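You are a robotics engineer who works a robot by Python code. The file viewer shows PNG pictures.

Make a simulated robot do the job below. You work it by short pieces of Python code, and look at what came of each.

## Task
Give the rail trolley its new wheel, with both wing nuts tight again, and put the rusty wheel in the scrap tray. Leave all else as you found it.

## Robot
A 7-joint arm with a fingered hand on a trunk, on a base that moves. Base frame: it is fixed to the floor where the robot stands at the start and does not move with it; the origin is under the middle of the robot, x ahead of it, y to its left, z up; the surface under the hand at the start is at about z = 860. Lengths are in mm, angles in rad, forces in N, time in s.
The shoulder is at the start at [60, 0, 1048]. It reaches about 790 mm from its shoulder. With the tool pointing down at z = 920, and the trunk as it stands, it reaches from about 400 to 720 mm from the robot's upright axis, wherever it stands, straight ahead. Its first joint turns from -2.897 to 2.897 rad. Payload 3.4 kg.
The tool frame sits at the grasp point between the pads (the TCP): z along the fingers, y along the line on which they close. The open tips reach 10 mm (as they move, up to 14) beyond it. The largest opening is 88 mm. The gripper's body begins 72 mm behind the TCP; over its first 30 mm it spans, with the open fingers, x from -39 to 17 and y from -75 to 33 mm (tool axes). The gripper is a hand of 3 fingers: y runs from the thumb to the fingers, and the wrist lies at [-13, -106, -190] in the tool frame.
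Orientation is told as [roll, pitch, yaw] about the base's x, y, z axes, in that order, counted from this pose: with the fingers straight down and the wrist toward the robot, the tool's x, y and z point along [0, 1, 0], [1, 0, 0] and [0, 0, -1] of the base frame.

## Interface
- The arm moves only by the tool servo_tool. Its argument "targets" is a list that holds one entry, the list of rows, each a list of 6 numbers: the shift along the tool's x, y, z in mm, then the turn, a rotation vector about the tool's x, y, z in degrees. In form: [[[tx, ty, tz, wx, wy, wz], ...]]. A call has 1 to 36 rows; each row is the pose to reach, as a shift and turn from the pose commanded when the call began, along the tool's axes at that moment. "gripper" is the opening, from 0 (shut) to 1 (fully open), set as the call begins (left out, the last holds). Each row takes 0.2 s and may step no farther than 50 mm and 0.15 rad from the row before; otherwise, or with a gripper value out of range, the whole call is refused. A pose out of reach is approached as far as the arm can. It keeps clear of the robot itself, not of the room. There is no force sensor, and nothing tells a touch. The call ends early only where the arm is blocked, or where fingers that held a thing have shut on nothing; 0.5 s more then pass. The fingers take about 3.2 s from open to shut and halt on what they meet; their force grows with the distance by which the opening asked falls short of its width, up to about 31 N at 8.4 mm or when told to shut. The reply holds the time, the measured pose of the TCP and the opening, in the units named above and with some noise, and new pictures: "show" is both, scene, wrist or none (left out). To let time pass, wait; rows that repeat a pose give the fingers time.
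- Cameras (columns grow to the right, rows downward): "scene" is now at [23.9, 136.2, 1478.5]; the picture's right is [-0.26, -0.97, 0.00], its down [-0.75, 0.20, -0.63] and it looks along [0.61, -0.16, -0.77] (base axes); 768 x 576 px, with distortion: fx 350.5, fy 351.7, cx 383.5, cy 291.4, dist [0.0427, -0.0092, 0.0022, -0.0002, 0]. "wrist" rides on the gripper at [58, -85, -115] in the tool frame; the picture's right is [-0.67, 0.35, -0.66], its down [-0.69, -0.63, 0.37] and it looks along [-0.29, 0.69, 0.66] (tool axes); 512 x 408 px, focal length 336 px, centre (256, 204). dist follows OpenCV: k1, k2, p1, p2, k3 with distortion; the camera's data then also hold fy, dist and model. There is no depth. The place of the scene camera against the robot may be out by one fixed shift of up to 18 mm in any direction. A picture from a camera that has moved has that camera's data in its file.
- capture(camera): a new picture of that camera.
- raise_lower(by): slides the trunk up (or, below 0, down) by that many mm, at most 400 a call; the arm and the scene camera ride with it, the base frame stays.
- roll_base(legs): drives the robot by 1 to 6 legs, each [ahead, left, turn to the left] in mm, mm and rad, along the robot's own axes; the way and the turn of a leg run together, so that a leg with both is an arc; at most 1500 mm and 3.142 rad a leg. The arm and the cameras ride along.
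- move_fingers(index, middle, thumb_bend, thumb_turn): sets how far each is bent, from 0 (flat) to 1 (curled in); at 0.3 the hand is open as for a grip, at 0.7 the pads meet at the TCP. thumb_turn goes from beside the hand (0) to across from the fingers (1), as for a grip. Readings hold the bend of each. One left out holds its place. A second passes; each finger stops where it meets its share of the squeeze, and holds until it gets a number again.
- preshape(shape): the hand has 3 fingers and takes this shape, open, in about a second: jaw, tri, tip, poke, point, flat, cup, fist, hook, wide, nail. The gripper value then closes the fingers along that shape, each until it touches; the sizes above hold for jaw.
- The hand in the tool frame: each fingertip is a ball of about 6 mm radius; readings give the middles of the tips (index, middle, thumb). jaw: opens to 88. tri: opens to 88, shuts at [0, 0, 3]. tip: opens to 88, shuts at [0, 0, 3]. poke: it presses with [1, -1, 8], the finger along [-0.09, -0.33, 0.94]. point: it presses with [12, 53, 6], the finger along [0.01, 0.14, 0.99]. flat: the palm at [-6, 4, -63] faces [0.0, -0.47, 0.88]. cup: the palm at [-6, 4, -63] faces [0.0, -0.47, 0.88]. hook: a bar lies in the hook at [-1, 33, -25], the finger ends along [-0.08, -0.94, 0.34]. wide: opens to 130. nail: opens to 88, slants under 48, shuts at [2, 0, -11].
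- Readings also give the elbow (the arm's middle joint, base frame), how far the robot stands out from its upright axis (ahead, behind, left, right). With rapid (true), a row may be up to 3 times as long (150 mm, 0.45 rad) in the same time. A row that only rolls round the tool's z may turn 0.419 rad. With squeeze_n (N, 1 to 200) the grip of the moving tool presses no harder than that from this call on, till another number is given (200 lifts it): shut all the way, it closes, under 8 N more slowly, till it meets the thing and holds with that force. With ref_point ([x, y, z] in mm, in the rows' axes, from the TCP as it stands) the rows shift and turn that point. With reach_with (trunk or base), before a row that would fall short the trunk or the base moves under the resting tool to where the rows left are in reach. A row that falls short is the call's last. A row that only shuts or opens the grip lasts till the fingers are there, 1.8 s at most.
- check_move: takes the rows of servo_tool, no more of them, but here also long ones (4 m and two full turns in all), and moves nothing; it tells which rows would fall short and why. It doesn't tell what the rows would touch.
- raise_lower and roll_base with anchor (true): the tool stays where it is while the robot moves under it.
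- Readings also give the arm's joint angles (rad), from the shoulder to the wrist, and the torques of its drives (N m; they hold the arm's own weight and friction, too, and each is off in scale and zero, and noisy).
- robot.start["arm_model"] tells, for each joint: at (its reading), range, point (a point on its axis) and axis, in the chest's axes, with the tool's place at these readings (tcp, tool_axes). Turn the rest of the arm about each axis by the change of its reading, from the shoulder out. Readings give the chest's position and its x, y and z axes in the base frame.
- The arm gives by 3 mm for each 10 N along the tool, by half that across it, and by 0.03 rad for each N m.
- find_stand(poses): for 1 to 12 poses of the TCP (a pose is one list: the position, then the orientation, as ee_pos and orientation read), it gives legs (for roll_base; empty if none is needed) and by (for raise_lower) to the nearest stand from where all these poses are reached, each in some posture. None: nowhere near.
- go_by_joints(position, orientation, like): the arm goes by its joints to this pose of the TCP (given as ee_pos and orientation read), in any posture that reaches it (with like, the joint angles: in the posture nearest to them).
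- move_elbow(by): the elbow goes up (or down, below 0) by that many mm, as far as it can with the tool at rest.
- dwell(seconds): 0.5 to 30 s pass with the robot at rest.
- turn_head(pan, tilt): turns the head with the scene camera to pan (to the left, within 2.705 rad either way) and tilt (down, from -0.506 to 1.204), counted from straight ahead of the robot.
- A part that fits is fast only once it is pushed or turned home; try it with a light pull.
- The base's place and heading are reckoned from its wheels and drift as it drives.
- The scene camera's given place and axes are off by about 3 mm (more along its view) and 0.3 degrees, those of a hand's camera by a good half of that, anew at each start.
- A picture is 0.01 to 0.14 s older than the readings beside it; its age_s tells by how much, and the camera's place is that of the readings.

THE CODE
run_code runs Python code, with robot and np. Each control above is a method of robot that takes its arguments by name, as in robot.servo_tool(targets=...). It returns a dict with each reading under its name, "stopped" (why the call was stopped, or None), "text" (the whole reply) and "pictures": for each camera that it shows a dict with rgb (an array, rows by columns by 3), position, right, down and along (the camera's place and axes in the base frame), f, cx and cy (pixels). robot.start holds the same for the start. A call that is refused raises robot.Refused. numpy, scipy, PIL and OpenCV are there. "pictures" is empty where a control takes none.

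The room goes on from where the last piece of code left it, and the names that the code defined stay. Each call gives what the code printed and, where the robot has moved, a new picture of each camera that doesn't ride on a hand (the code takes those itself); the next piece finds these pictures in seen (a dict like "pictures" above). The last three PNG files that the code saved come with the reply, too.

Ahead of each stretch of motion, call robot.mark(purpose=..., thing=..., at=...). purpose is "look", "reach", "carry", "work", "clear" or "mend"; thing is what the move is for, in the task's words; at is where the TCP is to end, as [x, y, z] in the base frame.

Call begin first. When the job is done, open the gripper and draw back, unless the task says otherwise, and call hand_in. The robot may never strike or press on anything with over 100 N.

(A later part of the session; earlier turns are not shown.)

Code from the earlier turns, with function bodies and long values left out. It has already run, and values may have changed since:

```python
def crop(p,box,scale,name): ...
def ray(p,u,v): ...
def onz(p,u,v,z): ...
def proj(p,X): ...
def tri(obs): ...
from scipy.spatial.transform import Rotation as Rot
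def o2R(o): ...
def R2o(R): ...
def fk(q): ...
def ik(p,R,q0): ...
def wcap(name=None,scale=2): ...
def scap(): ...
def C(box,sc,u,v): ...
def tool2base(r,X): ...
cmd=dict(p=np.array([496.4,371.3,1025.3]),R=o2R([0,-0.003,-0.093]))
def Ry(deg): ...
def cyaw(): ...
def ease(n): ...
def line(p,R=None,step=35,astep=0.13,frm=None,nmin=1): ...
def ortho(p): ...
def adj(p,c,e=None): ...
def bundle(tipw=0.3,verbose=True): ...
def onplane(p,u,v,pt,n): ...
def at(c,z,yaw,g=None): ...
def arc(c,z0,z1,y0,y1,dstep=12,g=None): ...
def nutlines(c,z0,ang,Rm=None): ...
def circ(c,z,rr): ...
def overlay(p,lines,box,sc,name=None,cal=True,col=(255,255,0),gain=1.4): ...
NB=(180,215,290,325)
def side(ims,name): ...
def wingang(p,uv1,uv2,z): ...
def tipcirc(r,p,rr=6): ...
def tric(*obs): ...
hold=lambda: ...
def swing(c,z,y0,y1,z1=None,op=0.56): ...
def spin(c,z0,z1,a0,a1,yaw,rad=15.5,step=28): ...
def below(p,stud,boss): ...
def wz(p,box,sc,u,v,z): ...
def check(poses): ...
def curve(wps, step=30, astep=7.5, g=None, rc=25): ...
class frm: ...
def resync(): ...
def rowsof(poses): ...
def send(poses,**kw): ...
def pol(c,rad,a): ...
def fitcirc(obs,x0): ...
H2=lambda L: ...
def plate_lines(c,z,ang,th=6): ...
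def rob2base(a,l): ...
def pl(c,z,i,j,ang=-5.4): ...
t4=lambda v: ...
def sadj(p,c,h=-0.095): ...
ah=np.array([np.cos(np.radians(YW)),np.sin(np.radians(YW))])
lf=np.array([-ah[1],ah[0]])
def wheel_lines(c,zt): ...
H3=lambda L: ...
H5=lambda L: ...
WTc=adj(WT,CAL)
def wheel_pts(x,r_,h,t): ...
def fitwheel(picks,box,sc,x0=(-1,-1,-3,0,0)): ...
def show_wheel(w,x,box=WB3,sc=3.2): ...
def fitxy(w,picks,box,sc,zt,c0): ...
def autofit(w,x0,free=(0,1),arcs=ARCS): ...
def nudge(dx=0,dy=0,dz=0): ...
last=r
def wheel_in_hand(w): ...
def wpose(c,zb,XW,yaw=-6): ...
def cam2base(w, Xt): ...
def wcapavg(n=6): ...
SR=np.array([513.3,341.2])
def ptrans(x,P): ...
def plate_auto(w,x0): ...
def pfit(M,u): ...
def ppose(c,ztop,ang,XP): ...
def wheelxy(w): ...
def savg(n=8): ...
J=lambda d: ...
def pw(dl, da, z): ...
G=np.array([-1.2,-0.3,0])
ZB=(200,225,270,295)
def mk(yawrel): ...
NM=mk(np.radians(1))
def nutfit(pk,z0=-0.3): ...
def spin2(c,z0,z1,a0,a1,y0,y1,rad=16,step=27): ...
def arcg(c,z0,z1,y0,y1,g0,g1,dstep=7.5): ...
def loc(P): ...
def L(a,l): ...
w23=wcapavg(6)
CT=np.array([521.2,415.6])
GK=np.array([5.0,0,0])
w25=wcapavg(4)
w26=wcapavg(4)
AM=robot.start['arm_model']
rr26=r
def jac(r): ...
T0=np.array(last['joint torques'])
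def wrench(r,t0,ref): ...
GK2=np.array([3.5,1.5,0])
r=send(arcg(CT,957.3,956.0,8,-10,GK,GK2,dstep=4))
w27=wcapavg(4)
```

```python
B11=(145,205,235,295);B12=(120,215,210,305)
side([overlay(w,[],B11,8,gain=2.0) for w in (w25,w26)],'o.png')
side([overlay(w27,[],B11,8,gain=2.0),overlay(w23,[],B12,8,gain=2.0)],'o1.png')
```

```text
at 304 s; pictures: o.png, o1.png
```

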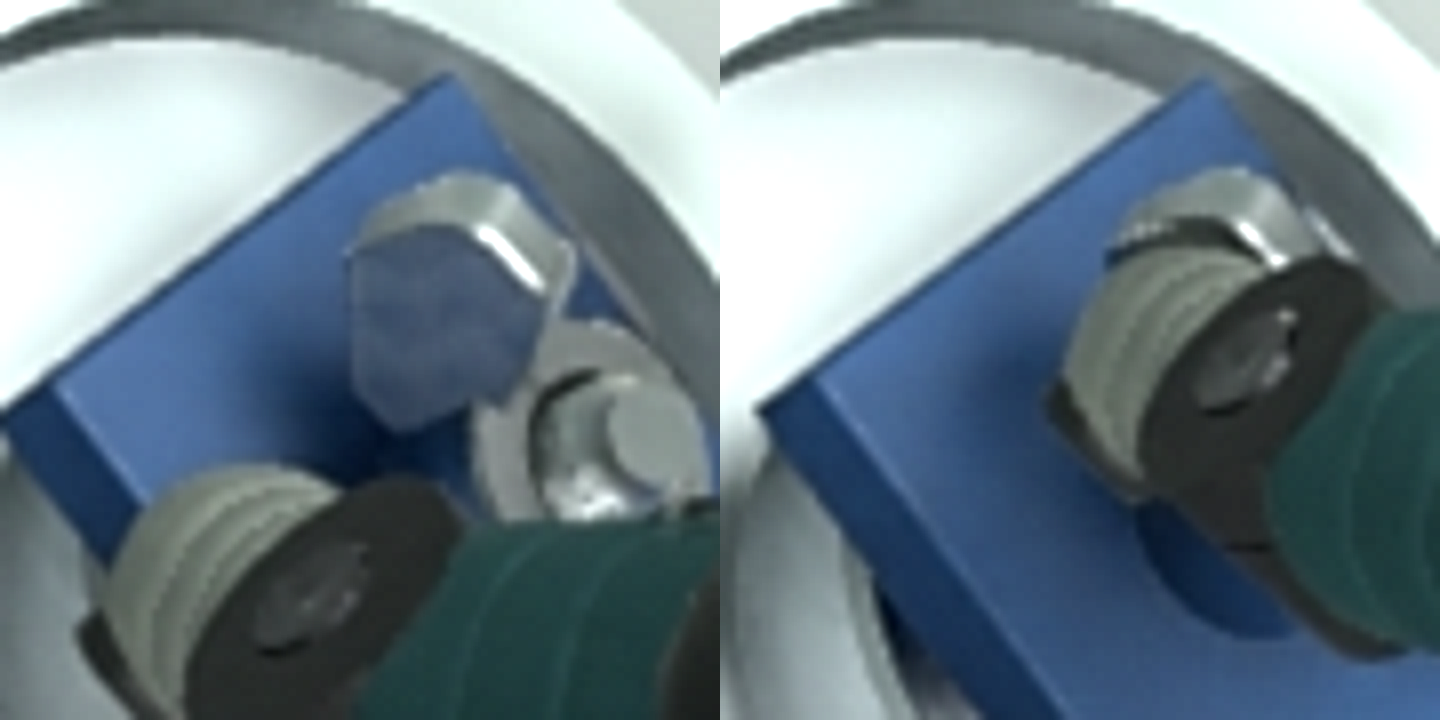

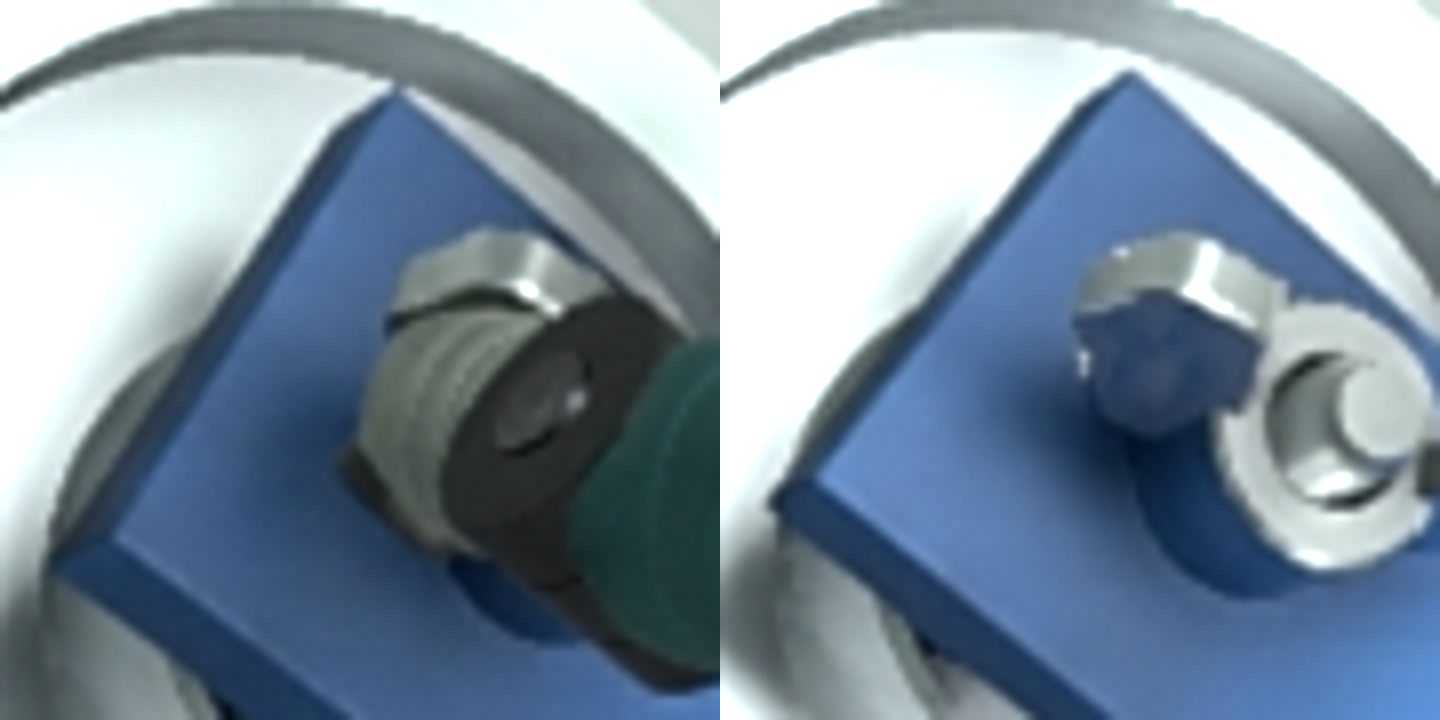

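```python
def wrel(w,B,off,c1,c2,hl,lo):
    a=wz(w,B,8,c1[0]-off,c1[1],939.5);b=wz(w,B,8,c2[0]-off,c2[1],939.5);m=(a+b)/2
    h=wz(w,B,8,hl[0]-off,hl[1],962)-m;l=wz(w,B,8,lo[0]-off,lo[1],952.5)-m
    print(np.linalg.norm(a-b).round(1),(h[:2]@ah).round(2),(h[:2]@lf).round(2),(l[:2]@ah).round(2),(l[:2]@lf).round(2))
wrel(w23,B12,720,(818,478),(1133,67),(1198,291),(1072,315))
wrel(w25,B11,0,(52,381),(450,70),(485,235),(345,256))
wrel(w26,B11,720,(815,375),(1211,76),(1243,230),(1106,252))
wrel(w27,B11,0,(113,537),(400,85),(527,292),(388,319))
```

```text
36.0 -5.53 -6.48 -6.53 -3.57
35.8 -5.71 -6.7 -6.82 -3.7
35.7 -5.76 -6.2 -6.84 -3.5
35.9 -4.22 -5.6 -4.68 -2.93
at 304 s; pictures: none, as the robot has not moved
```

```python
r=robot.move_fingers(middle=0.62,thumb_bend=0.66);print(r['fingertips'],r['bend'])
GK3=np.array([2.0,1.5,0])
r=send(arcg(CT,956.0,956.5,-10,12,GK2,GK3));T1=np.array(r['joint torques'])
w28=wcapavg(4)
r=robot.move_fingers(middle=0.79,thumb_bend=0.80);print(r['fingertips'],r['bend'],r['ee_pos'],r['joint torques']);print(wrench(r,T1,[*CT,955]))
w29=wcapavg(3)
side([overlay(w,[],B11,8,gain=2.0) for w in (w28,w29)],'o.png')
```

```text
[[5.0, 44.9, 3.1], [-9.0, 15.7, 3.1], [20.5, -14.0, 2.1]] [0.35, 0.62, 0.67, 0.86]
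t 306.8 pos [519.9, 413.5, 955.6] yaw 12.2 dp [-0.2  0.2 -0.9] dr [-0.16 -0.09  0.2 ] open 44.5 tq [-0.08, -6.59, -0.3, -3.6, 0.2, -0.37, -0.02]
[[5.2, 44.7, 4.0], [-6.8, 6.2, 0.3], [20.0, -1.0, -1.1]] [0.35, 0.71, 0.75, 0.89] [520.1, 411.1, 954.5] [-1.51, -8.01, 1.62, -4.15, 1.29, -0.62, 0.35]
(array([ 1.56,  5.23,  0.9 ,  0.02, -0.04, -0.27]), array([0.6 , 0.41, 0.54, 0.06, 0.06, 0.06]), array([-0.48,  1.06, -0.03, -0.23, -0.14,  0.04,  0.03,  0.02, -0.04]))
at 308 s; pictures: scene, o.png
```

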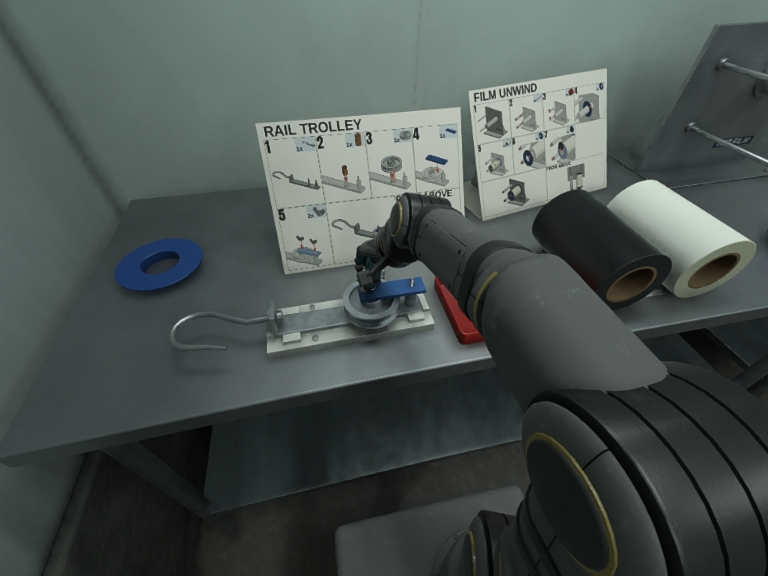

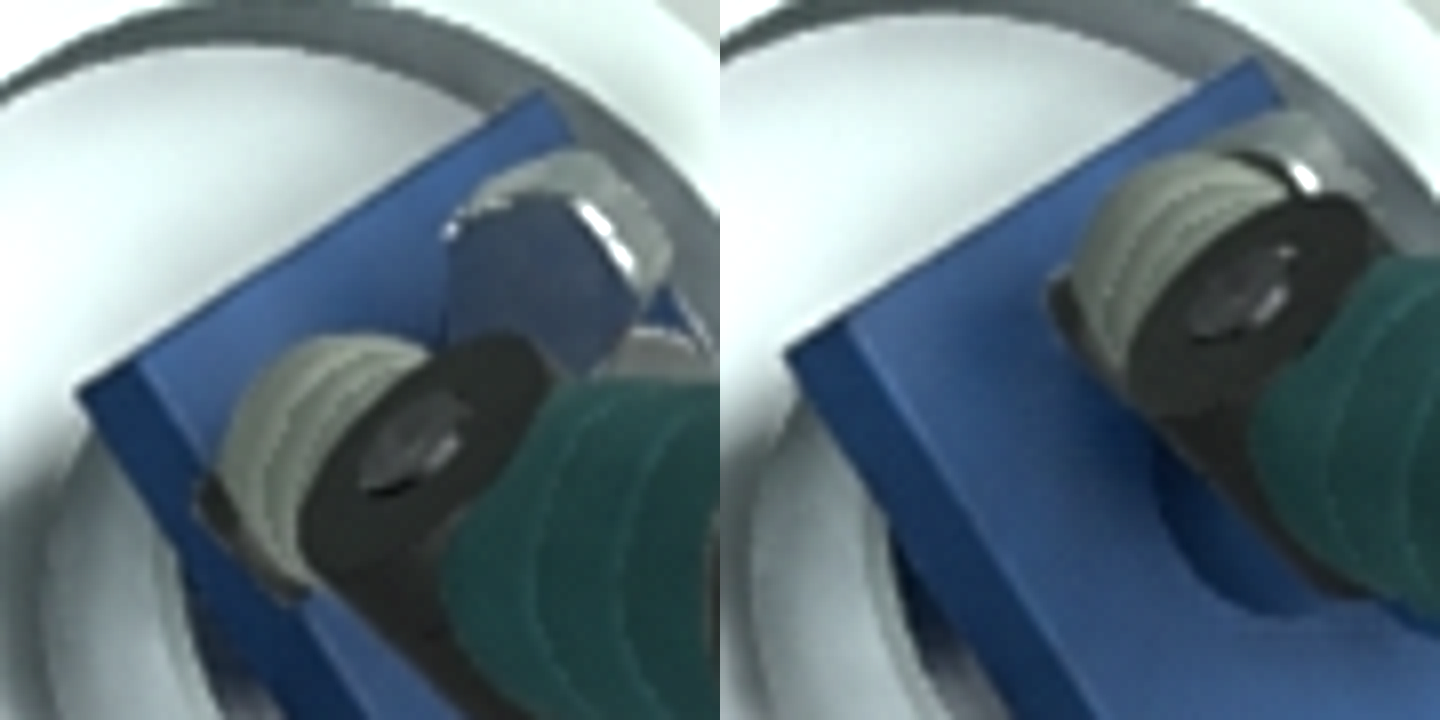

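```python
wrel(w28,B11,0,(133,355),(543,87),(586,210),(442,240))
GK4=np.array([3.0,2.5,0])
r=send(arcg(CT,956.5,955.0,12,-23,GK3,GK4,dstep=5));print(r['fingertips'],r['bend'])
print(wrench(r,np.array([0.25,-7.2,-0.45,-3.23,-0.1,-0.4,-0.02]),[*CT,955]))
w30=wcapavg(4)
side([overlay(w,[],(145,205,245,305),7,gain=2.0) for w in (w29,w30)],'o.png')
```

```text
35.9 -4.17 -6.09 -5.92 -3.66
t 310.1 pos [515.5, 414.6, 955.5] yaw -21.8 dp [-2.2  0.8  0.5] dr [-0.28 -0.38  1.17] open 39.1 tq [1.11, -3.68, -0.78, -3.51, -0.26, -0.62, 0.55]
[[4.5, 44.9, 3.2], [-6.0, 13.5, 1.8], [17.6, -8.3, 0.9]] [0.34, 0.65, 0.69, 0.88]
(array([ 5.78, -0.81, -3.35, -0.05,  0.05, -0.65]), array([0.63, 0.4 , 0.54, 0.06, 0.06, 0.06]), array([ 0.3 , -2.28, -0.74,  0.36,  0.16, -0.1 , -0.02, -0.05,  0.05]))
at 310 s; pictures: scene, o.png
```

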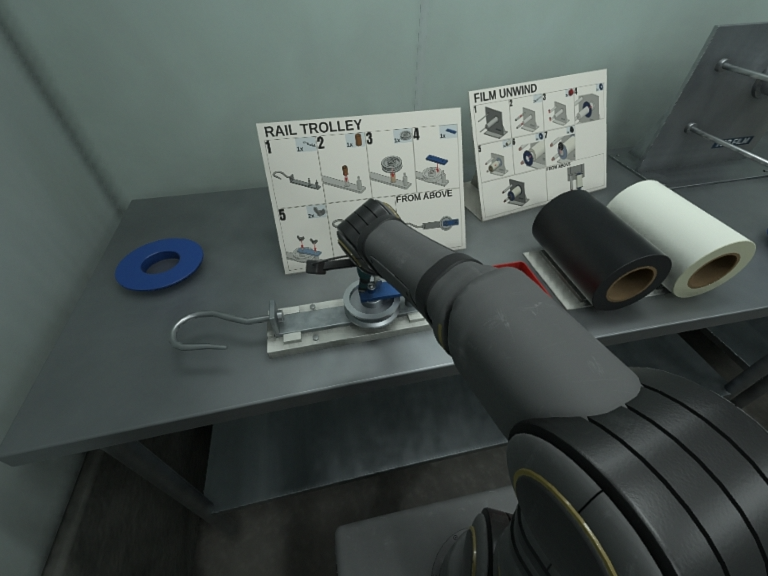

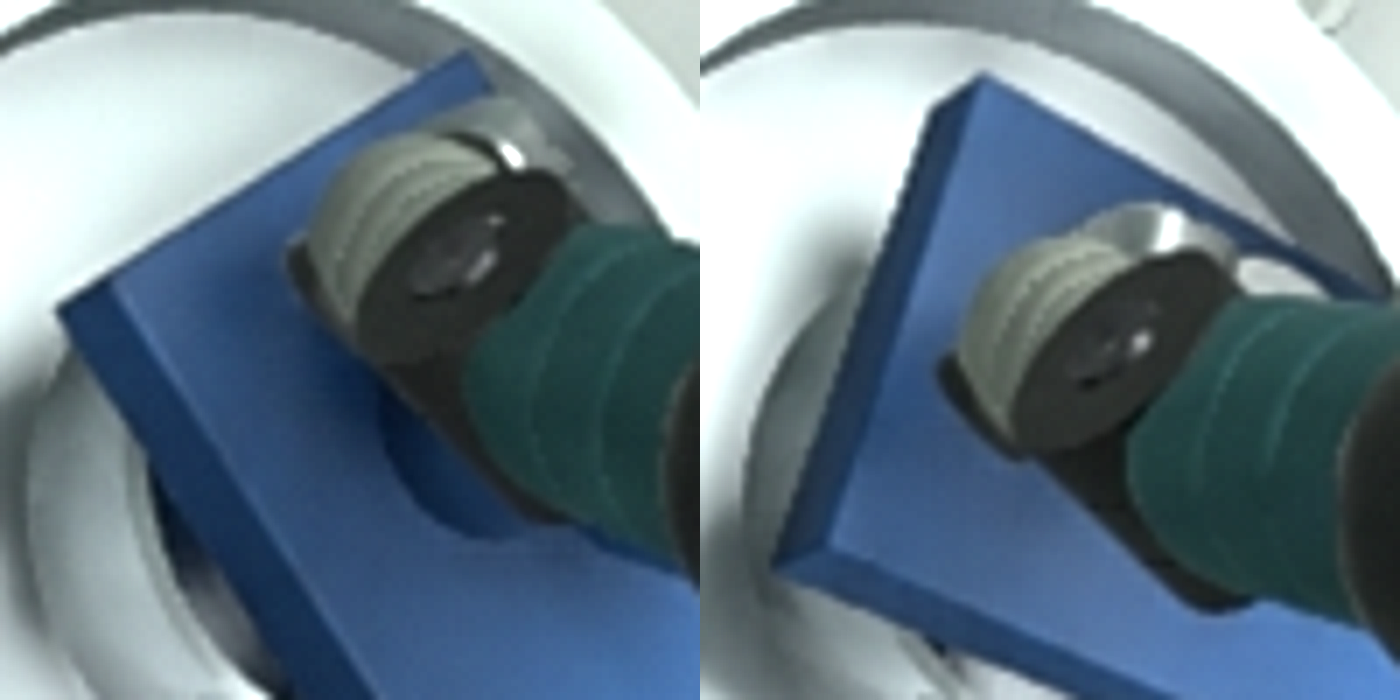

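```python
robot.mark(purpose='clear',thing='left wing nut',at=[*CT,980])
r=robot.move_fingers(middle=0.55,thumb_bend=0.55);print(r['fingertips'],r['bend'],r['joint torques'])
print(wrench(last,np.array(r['joint torques']),[*CT,955]))
w31=wcapavg(5)
overlay(w31,[],(145,205,275,305),8,'o.png',gain=2.0)
side([overlay(w31,nutlines(CT+[0,0.3],939.8,a),(185,215,275,295),5,gain=2.0) for a in (-12,-6,0)],'o1.png')
```

```text
[[4.5, 44.9, 3.2], [-8.9, 23.0, 2.8], [22.4, -25.2, 0.6]] [0.35, 0.55, 0.51, 0.84] [0.19, -6.03, -0.27, -3.44, -0.34, -0.34, 0.03]
(array([ 5.2 , -0.34, -3.27, -0.01,  0.03, -0.58]), array([0.63, 0.4 , 0.54, 0.06, 0.06, 0.06]), array([-0.05, -1.14, -0.28,  0.2 ,  0.02, -0.04,  0.  , -0.01,  0.03]))
at 311 s; pictures: scene, o.png, o1.png
```

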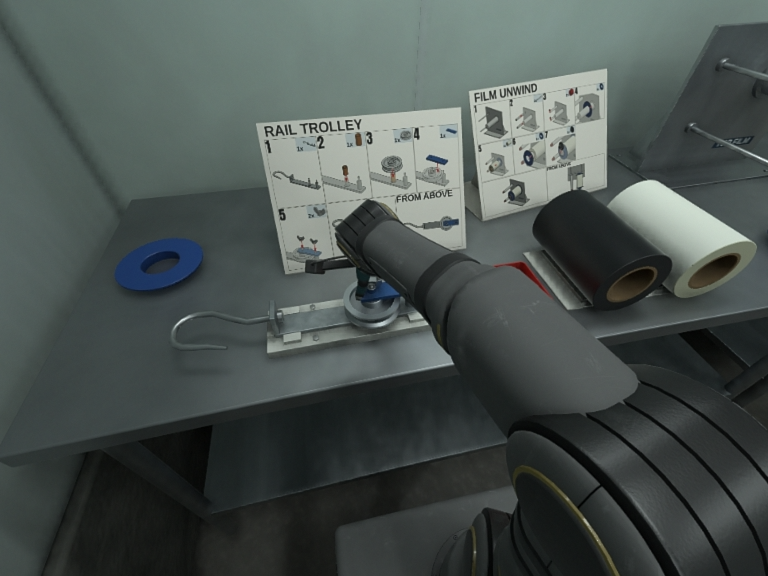

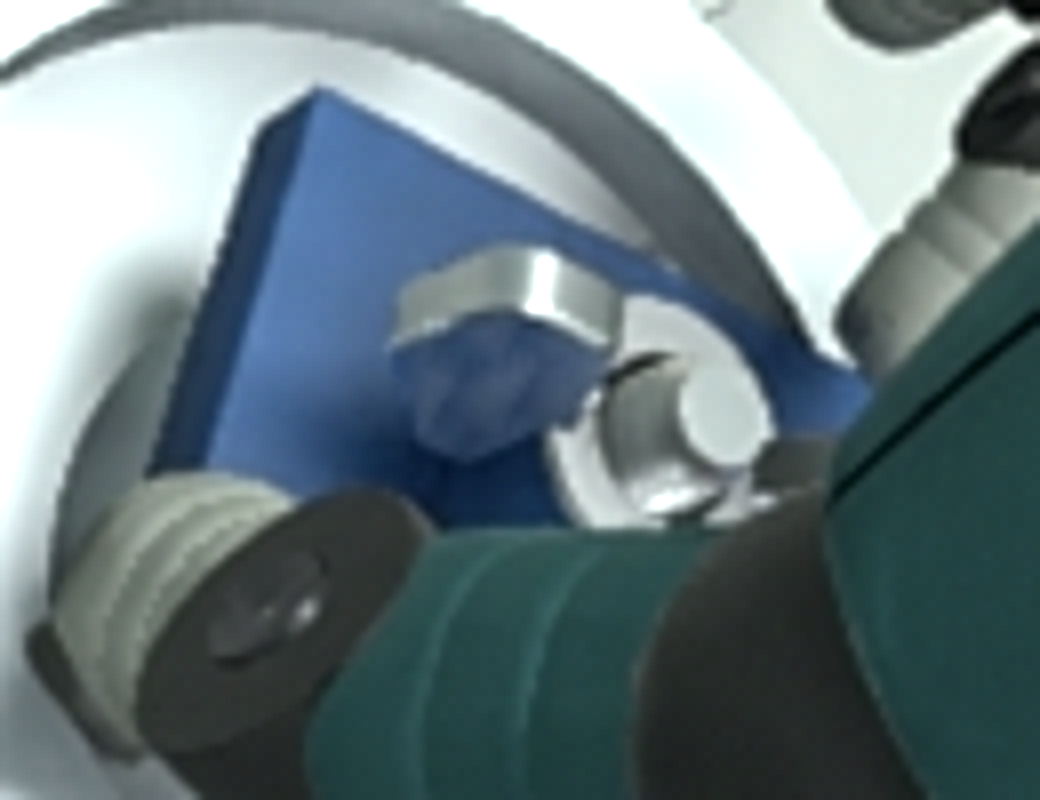

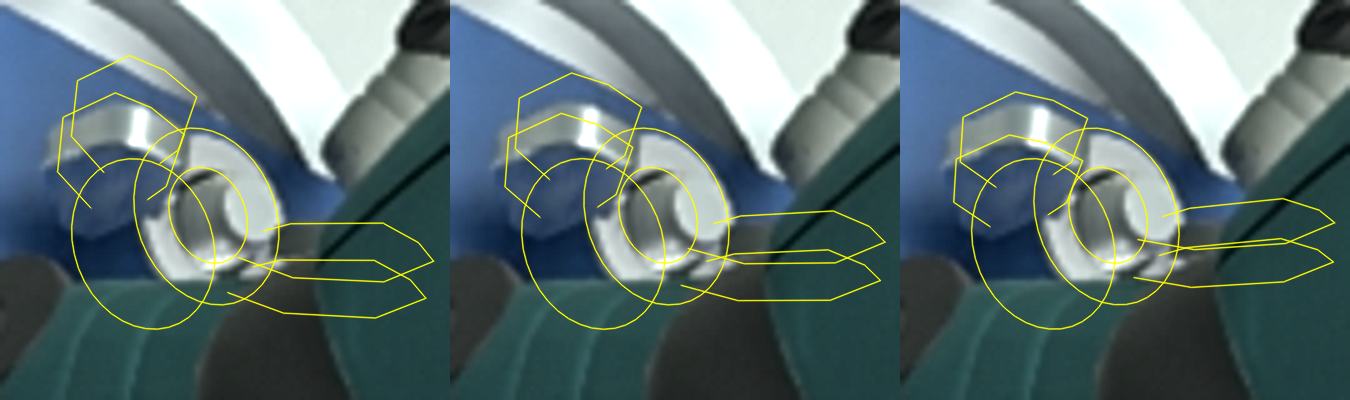

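```python
def wang(w,B,sc,off,stud,hl,lo):
    s=wz(w,B,sc,stud[0]-off,stud[1],955.4);o=[]
    for p,z in((hl,962),(lo,952.5)):
        d=wz(w,B,sc,p[0]-off,p[1],z)-s;o+=[np.degrees(np.arctan2(d[1],d[0])).round(1)-90,np.hypot(*d[:2]).round(1)]
    print(s,o)
wang(w23,B12,8,720,(1383,407),(1198,291),(1072,315))
wang(w25,B11,8,0,(652,435),(485,235),(345,256))
wang(w31,(145,205,275,305),8,0,(724,418),(538,308),(390,348))
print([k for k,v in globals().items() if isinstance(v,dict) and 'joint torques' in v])
```

```text
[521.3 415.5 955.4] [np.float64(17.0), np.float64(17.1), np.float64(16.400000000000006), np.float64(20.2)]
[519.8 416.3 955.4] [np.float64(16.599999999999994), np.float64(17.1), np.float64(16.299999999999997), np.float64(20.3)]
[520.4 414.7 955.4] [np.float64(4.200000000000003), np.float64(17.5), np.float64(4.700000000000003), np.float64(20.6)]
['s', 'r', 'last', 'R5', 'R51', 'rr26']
at 311 s; pictures: none, as the robot has not moved
```

```python
robot.mark(purpose='work',thing='left wing nut',at=list(at(CT,955,-32,GK4)[0]))
GK5=np.array([3.0,2.5,0]);GK6=np.array([3.0,4.5,0])
r=send(arcg(CT,955.0,956.5,-23,6,GK4,GK5),squeeze_n=200,quiet=True);T1=np.array(r['joint torques'])
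r=robot.move_fingers(middle=0.86,thumb_bend=0.82);print(r['fingertips'],r['bend'],r['ee_pos'],r['joint torques']);W=wrench(r,T1,[*CT,955])[0];print(W)
w32=wcap()
if abs(W[0])<6.5 and r['fingertips'][1][1]>3:
    r=send(arcg(CT,956.5,954.5,6,-32,GK5,GK6,dstep=5));print(r['fingertips'],r['bend'])
    print(wrench(r,np.array([0.2,-6.5,-0.3,-3.4,-0.34,-0.3,0.02]),[*CT,955]))
w33=wcapavg(4)
side([overlay(w,[],(145,205,245,305),7,gain=2.0) for w in (w32,w33)],'o.png')
```

```text
[[4.5, 44.9, 3.2], [-8.4, 7.7, -2.2], [19.5, -1.0, -2.5]] [0.35, 0.72, 0.76, 0.9] [518.7, 410.7, 953.9] [-0.97, -8.18, 0.91, -4.11, 1.1, -0.72, 0.4]
[ 1.05  4.14  1.23  0.03 -0.04 -0.38]
t 316.7 pos [515.4, 414.2, 957.4] yaw -30.7 dp [-0.4 -1.2  2.9] dr [-0.19 -0.42  1.29] open 37.8 tq [0.17, -3.16, 0.14, -2.67, 0.78, -0.23, 0.66]
[[5.6, 45.4, 4.4], [-5.7, 14.2, -0.3], [17.0, -6.4, 1.5]] [0.35, 0.65, 0.71, 0.94]
(array([ 1.95,  3.23, -4.31,  0.06,  0.06, -0.77]), array([0.6 , 0.39, 0.53, 0.06, 0.06, 0.06]), array([-0.51, -1.73,  0.16,  0.38, -0.18, -0.05,  0.05,  0.06,  0.06]))
at 317 s; pictures: scene, o.png
```

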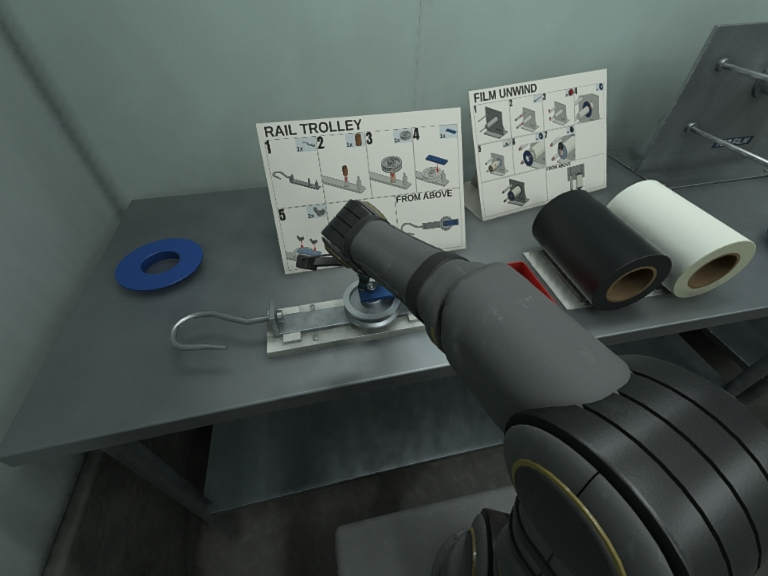

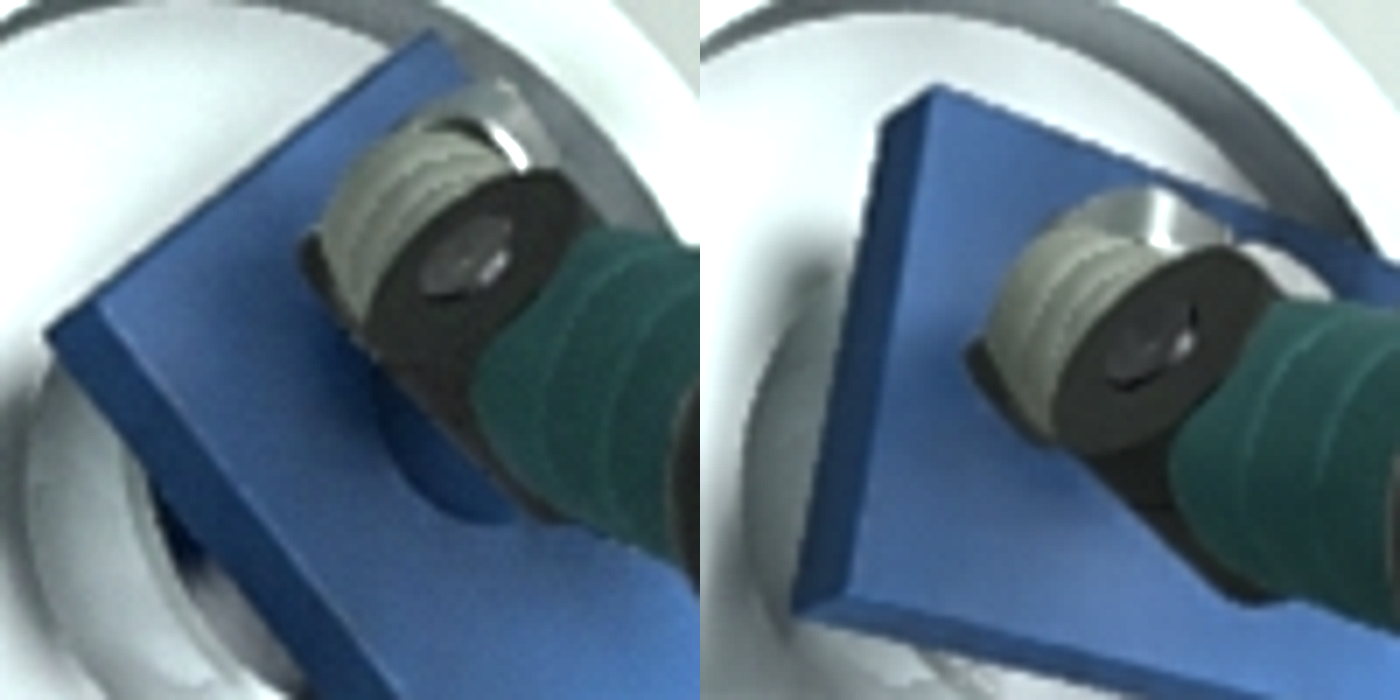

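```python
robot.mark(purpose='clear',thing='left wing nut',at=[*CT,982])
r=robot.move_fingers(middle=0.55,thumb_bend=0.55);print(r['fingertips'],r['bend'],r['joint torques'])
print(wrench(last,np.array(r['joint torques']),[*CT,955])[0])
w34=wcapavg(5)
overlay(w34,[],(145,205,275,305),8,'o.png',gain=2.0)
N2=np.array([614.4,364.8])
ps=curve([(*CT,982,-28),(565,395,980,15),(606,370,945,55),(*N2,900,64)],g=G)
print(len(ps));print(robot.check_move(targets=[rowsof(ps)])['text'])
```

```text
[[5.1, 45.4, 3.2], [-8.9, 23.1, 2.7], [20.9, -25.6, 1.5]] [0.34, 0.55, 0.52, 0.85] [0.27, -6.39, -0.08, -3.23, -0.39, -0.3, 0.01]
[ 1.73  3.31 -3.82  0.07  0.07 -0.79]
17
every row is in reach
fingertips at the last pose, as now bent (base frame): [[629.0, 408.0, 897.0], [632.0, 382.0, 897.0], [584.0, 352.0, 899.0]]
at 318 s; pictures: scene, o.png
```

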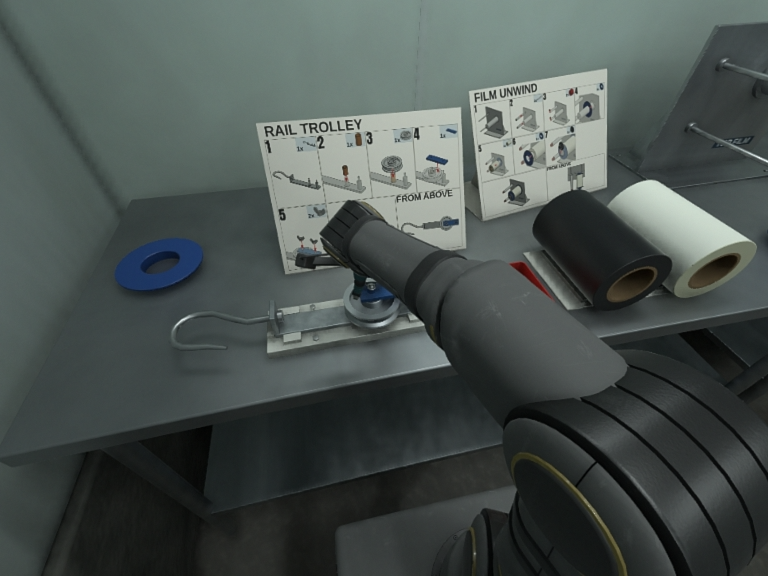

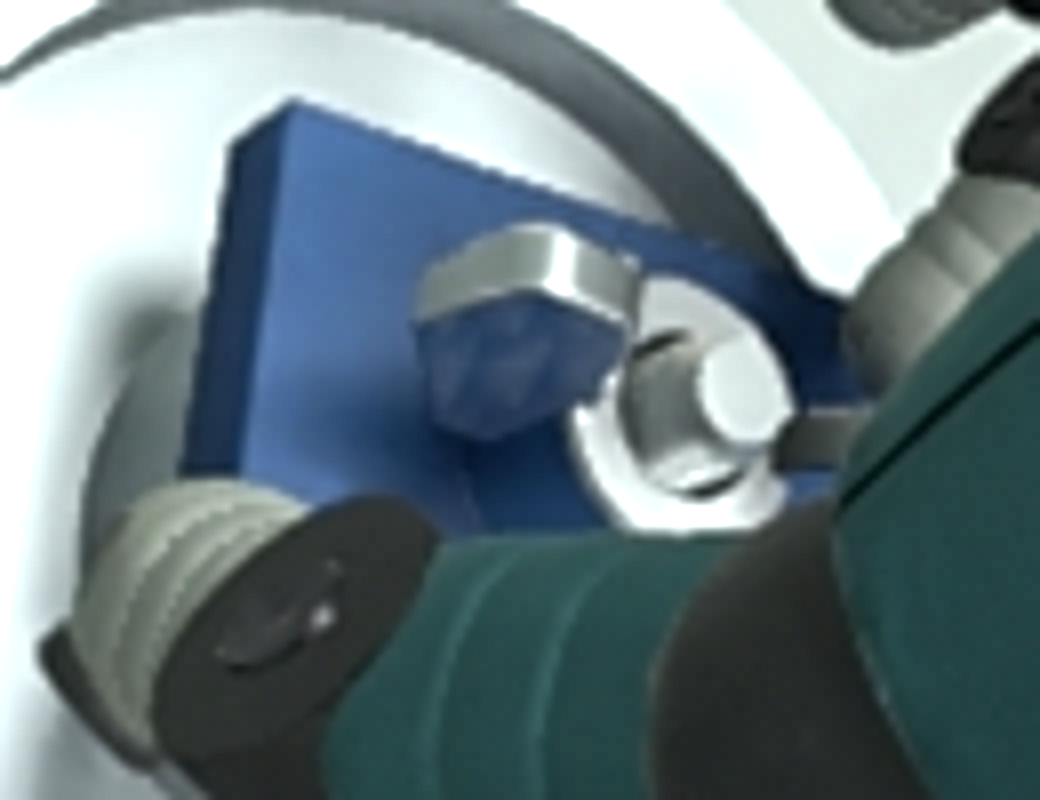

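```python
wang(w34,(145,205,275,305),8,0,(742,395),(560,285),(414,323))
robot.mark(purpose='reach',thing='right wing nut',at=[*N2,869.6])
ps=curve([(*(cmd['p'][:2]+[1,0]),985,-29),(565,395,982,15),(606,370,948,55),(*N2,900,64)],g=G,rc=20)
r=send(ps,gripper=0.4);print(r['fingertips'],r['shape'])
w35=wcapavg(6);crop(w35,(0,0,512,408),2,'w1.png')
B13=(165,235,255,325)
overlay(w35,nutlines(N2,860,62),B13,10,'o1.png',gain=2.0);overlay(w35,[],B13,10,'o.png',gain=2.0)
```

```text
[520.  415.5 955.4] [np.float64(-4.700000000000003), np.float64(17.3), np.float64(-4.799999999999997), np.float64(20.3)]
t 322.1 pos [612.7, 365.2, 900.3] yaw 63.9 dp [-0.8 -0.4  0.3] dr [-0.26  0.13 -0.06] open 34.2 tq [0.36, -15.02, 3.0, -2.66, 0.39, -0.23, -0.03]
[[5.1, 23.6, 4.2], [-9.2, 22.6, 4.2], [0.6, -23.8, 3.7]] jaw
at 322 s; pictures: scene, w1.png, o1.png, o.png
```

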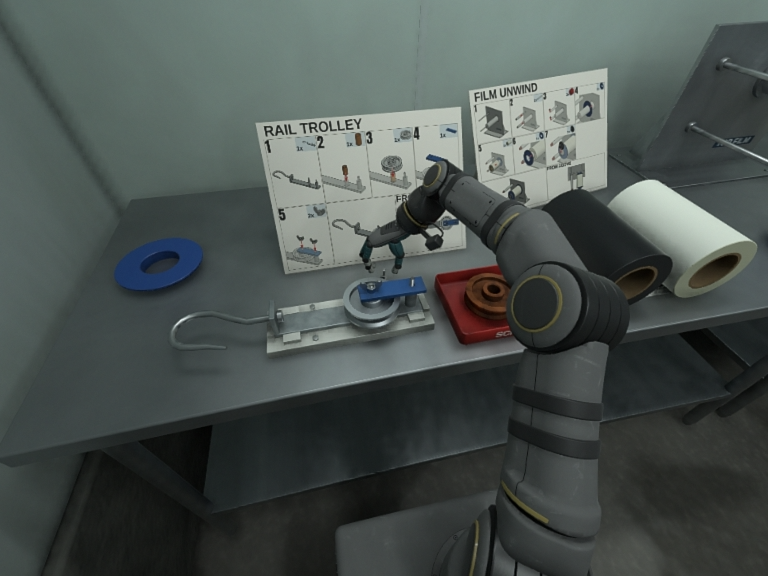

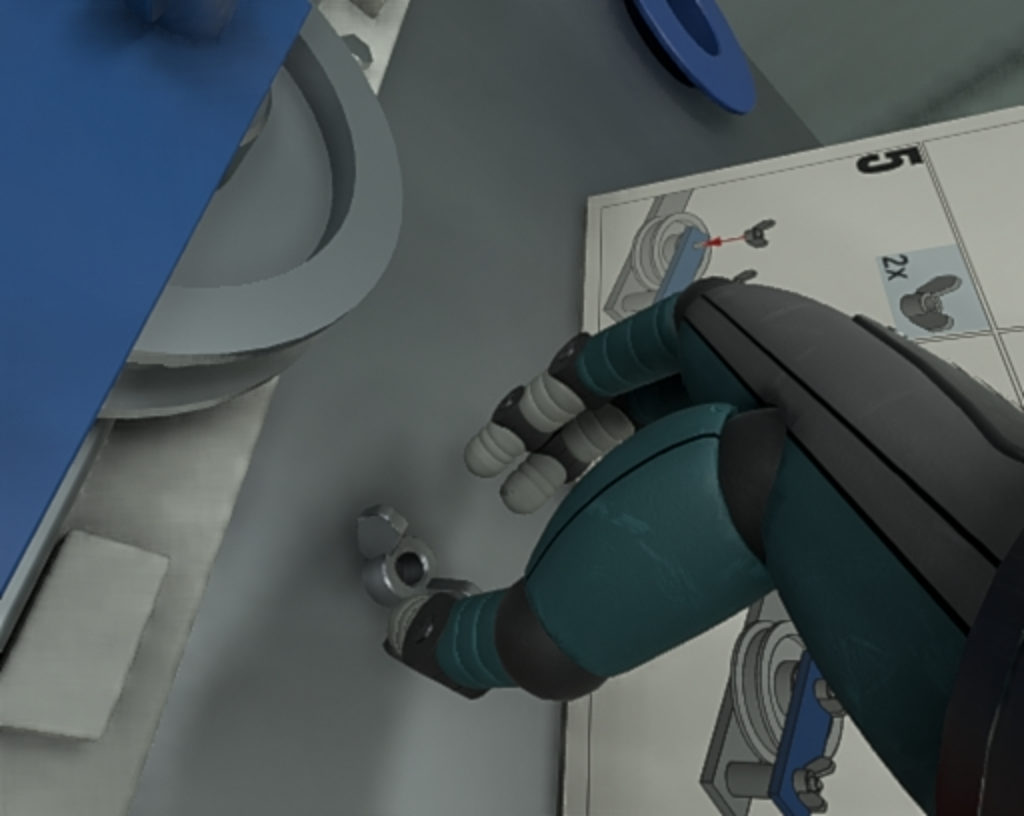

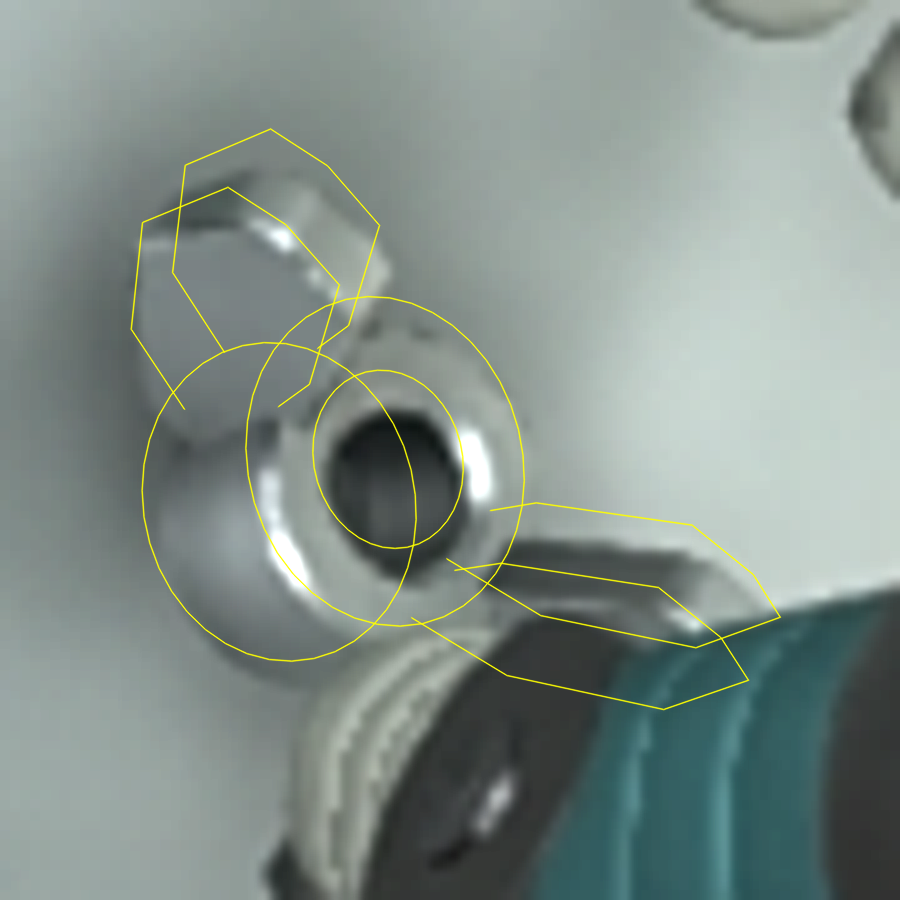

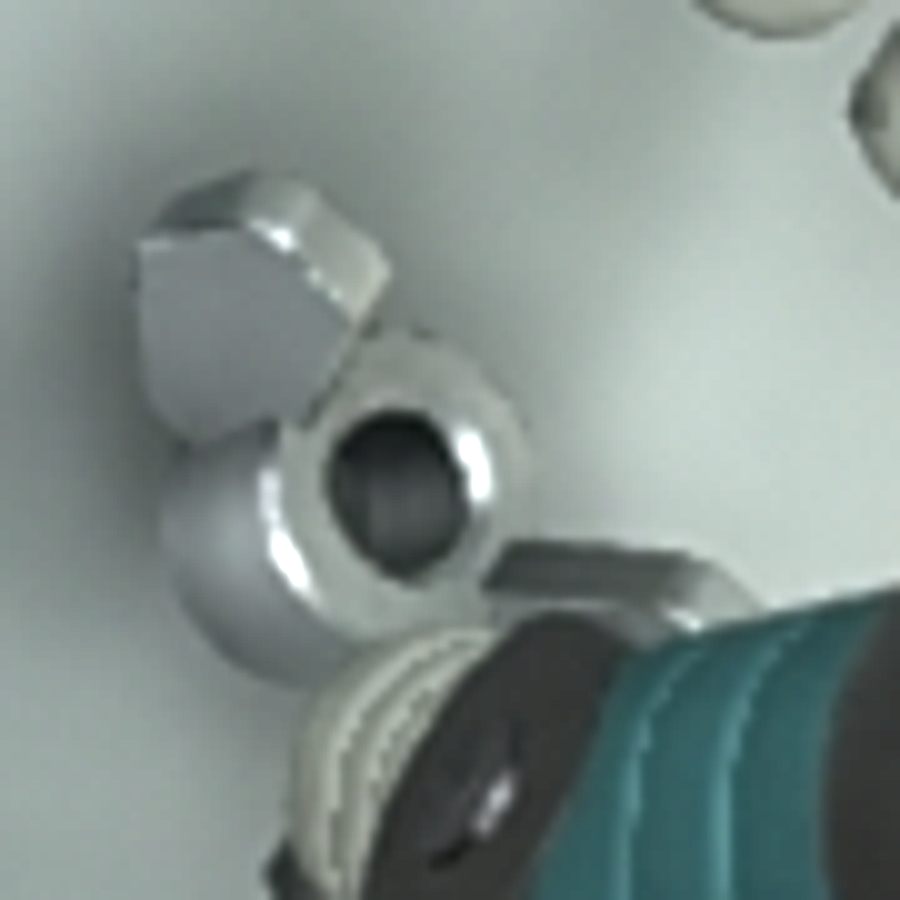

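```python
N2=wz(w35,B13,10,401,495,870.3)[:2];print(N2)
r=send(line(*at(N2,869.6,65),step=12),gripper=0.32)
wa=wcap()
r=send(hold(),gripper=0,squeeze_n=7);print(r['fingertips'])
if r['opening']>16: r=send(hold()*3);print(r['fingertips'])
wb=wcap()
robot.mark(purpose='carry',thing='right wing nut',at=[*SR,954])
r=send(line(*at(N2,900,65),step=10));print(r['fingertips'])
wc=wcapavg(5)
side([overlay(w,[],NB,4.5,gain=2.0) for w in (wa,wb,wc)],'o.png')
```

```text
[615.4 363.1]
t 323.3 pos [614.8, 364.1, 870.8] yaw 64.9 dp [0.4 0.2 1.2] dr [-0.11  0.18 -0.14] open 24.7 tq [0.04, -14.75, 2.62, -1.92, 0.17, -0.11, -0.01]
t 324.6 pos [614.4, 363.5, 870.4] yaw 64.9 dp [-0.  -0.4  0.8] dr [-0.06  0.15 -0.14] open 9.3 tq [0.52, -14.18, 2.26, -2.37, -0.09, -0.14, -0.02]
[[5.0, 9.7, 4.2], [-10.7, 11.6, 3.5], [0.4, -11.3, 2.2]]
t 325.9 pos [614.3, 363.9, 898.6] yaw 64.9 dp [-0.1  0.  -1.4] dr [-0.11  0.18 -0.14] open 8.7 tq [0.3, -16.35, 3.14, -3.03, 0.48, -0.1, 0.04]
[[5.0, 9.7, 4.2], [-10.7, 11.6, 3.5], [-0.1, -10.6, 3.0]]
at 326 s; pictures: scene, o.png
```

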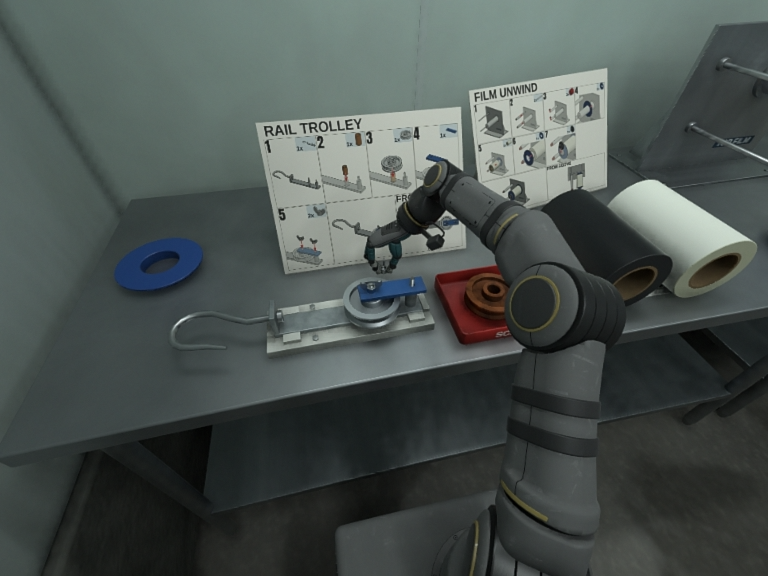

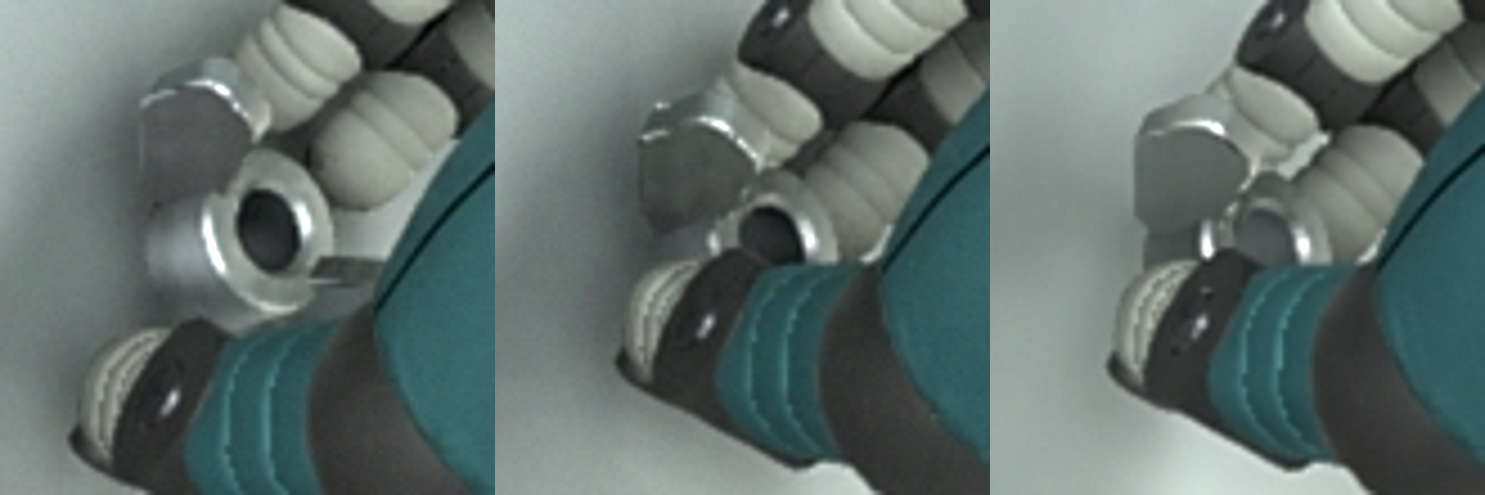

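```python
ps=curve([(608,360,958,66),(570,346,980,75),(SR[0]+23,SR[1]-3,976,85)],g=G,step=24)
r=send(ps);print(r['fingertips'])
w36=wcapavg(8);crop(w36,(0,0,512,408),2,'w1.png')
overlay(w36,[],ZB,11,'o.png',gain=2.2)
print(NM); print(WTc.keys())
```

```text
t 328.1 pos [533.9, 339.0, 974.5] yaw 85.1 dp [-1.2  0.4 -1.5] dr [-0.22  0.08  0.08] open 8.4 tq [-0.08, -12.86, 2.67, -2.99, 0.4, -0.01, -0.02]
[[5.0, 9.7, 4.2], [-8.7, 11.6, 3.7], [-0.1, -10.6, 3.0]]
{'A': array([20.438, -2.   , -4.284]), 'B': array([ 19.044,  -2.   , -11.644]), 'D': array([ 11.767,  -2.   , -12.03 ]), 'E': array([11.993, -2.   ,  6.202]), 'F': array([ 7.971, -2.   , -0.662]), 'Q': array([-6.8  , -2.   , -1.937]), 'Q2': array([-8.689, -2.   , -8.066]), 'T': array([2.666, 3.77 , 0.7  ])}
dict_keys(['position', 'right', 'down', 'along', 'f', 'cx', 'cy'])
at 328 s; pictures: scene, w1.png, o.png
```

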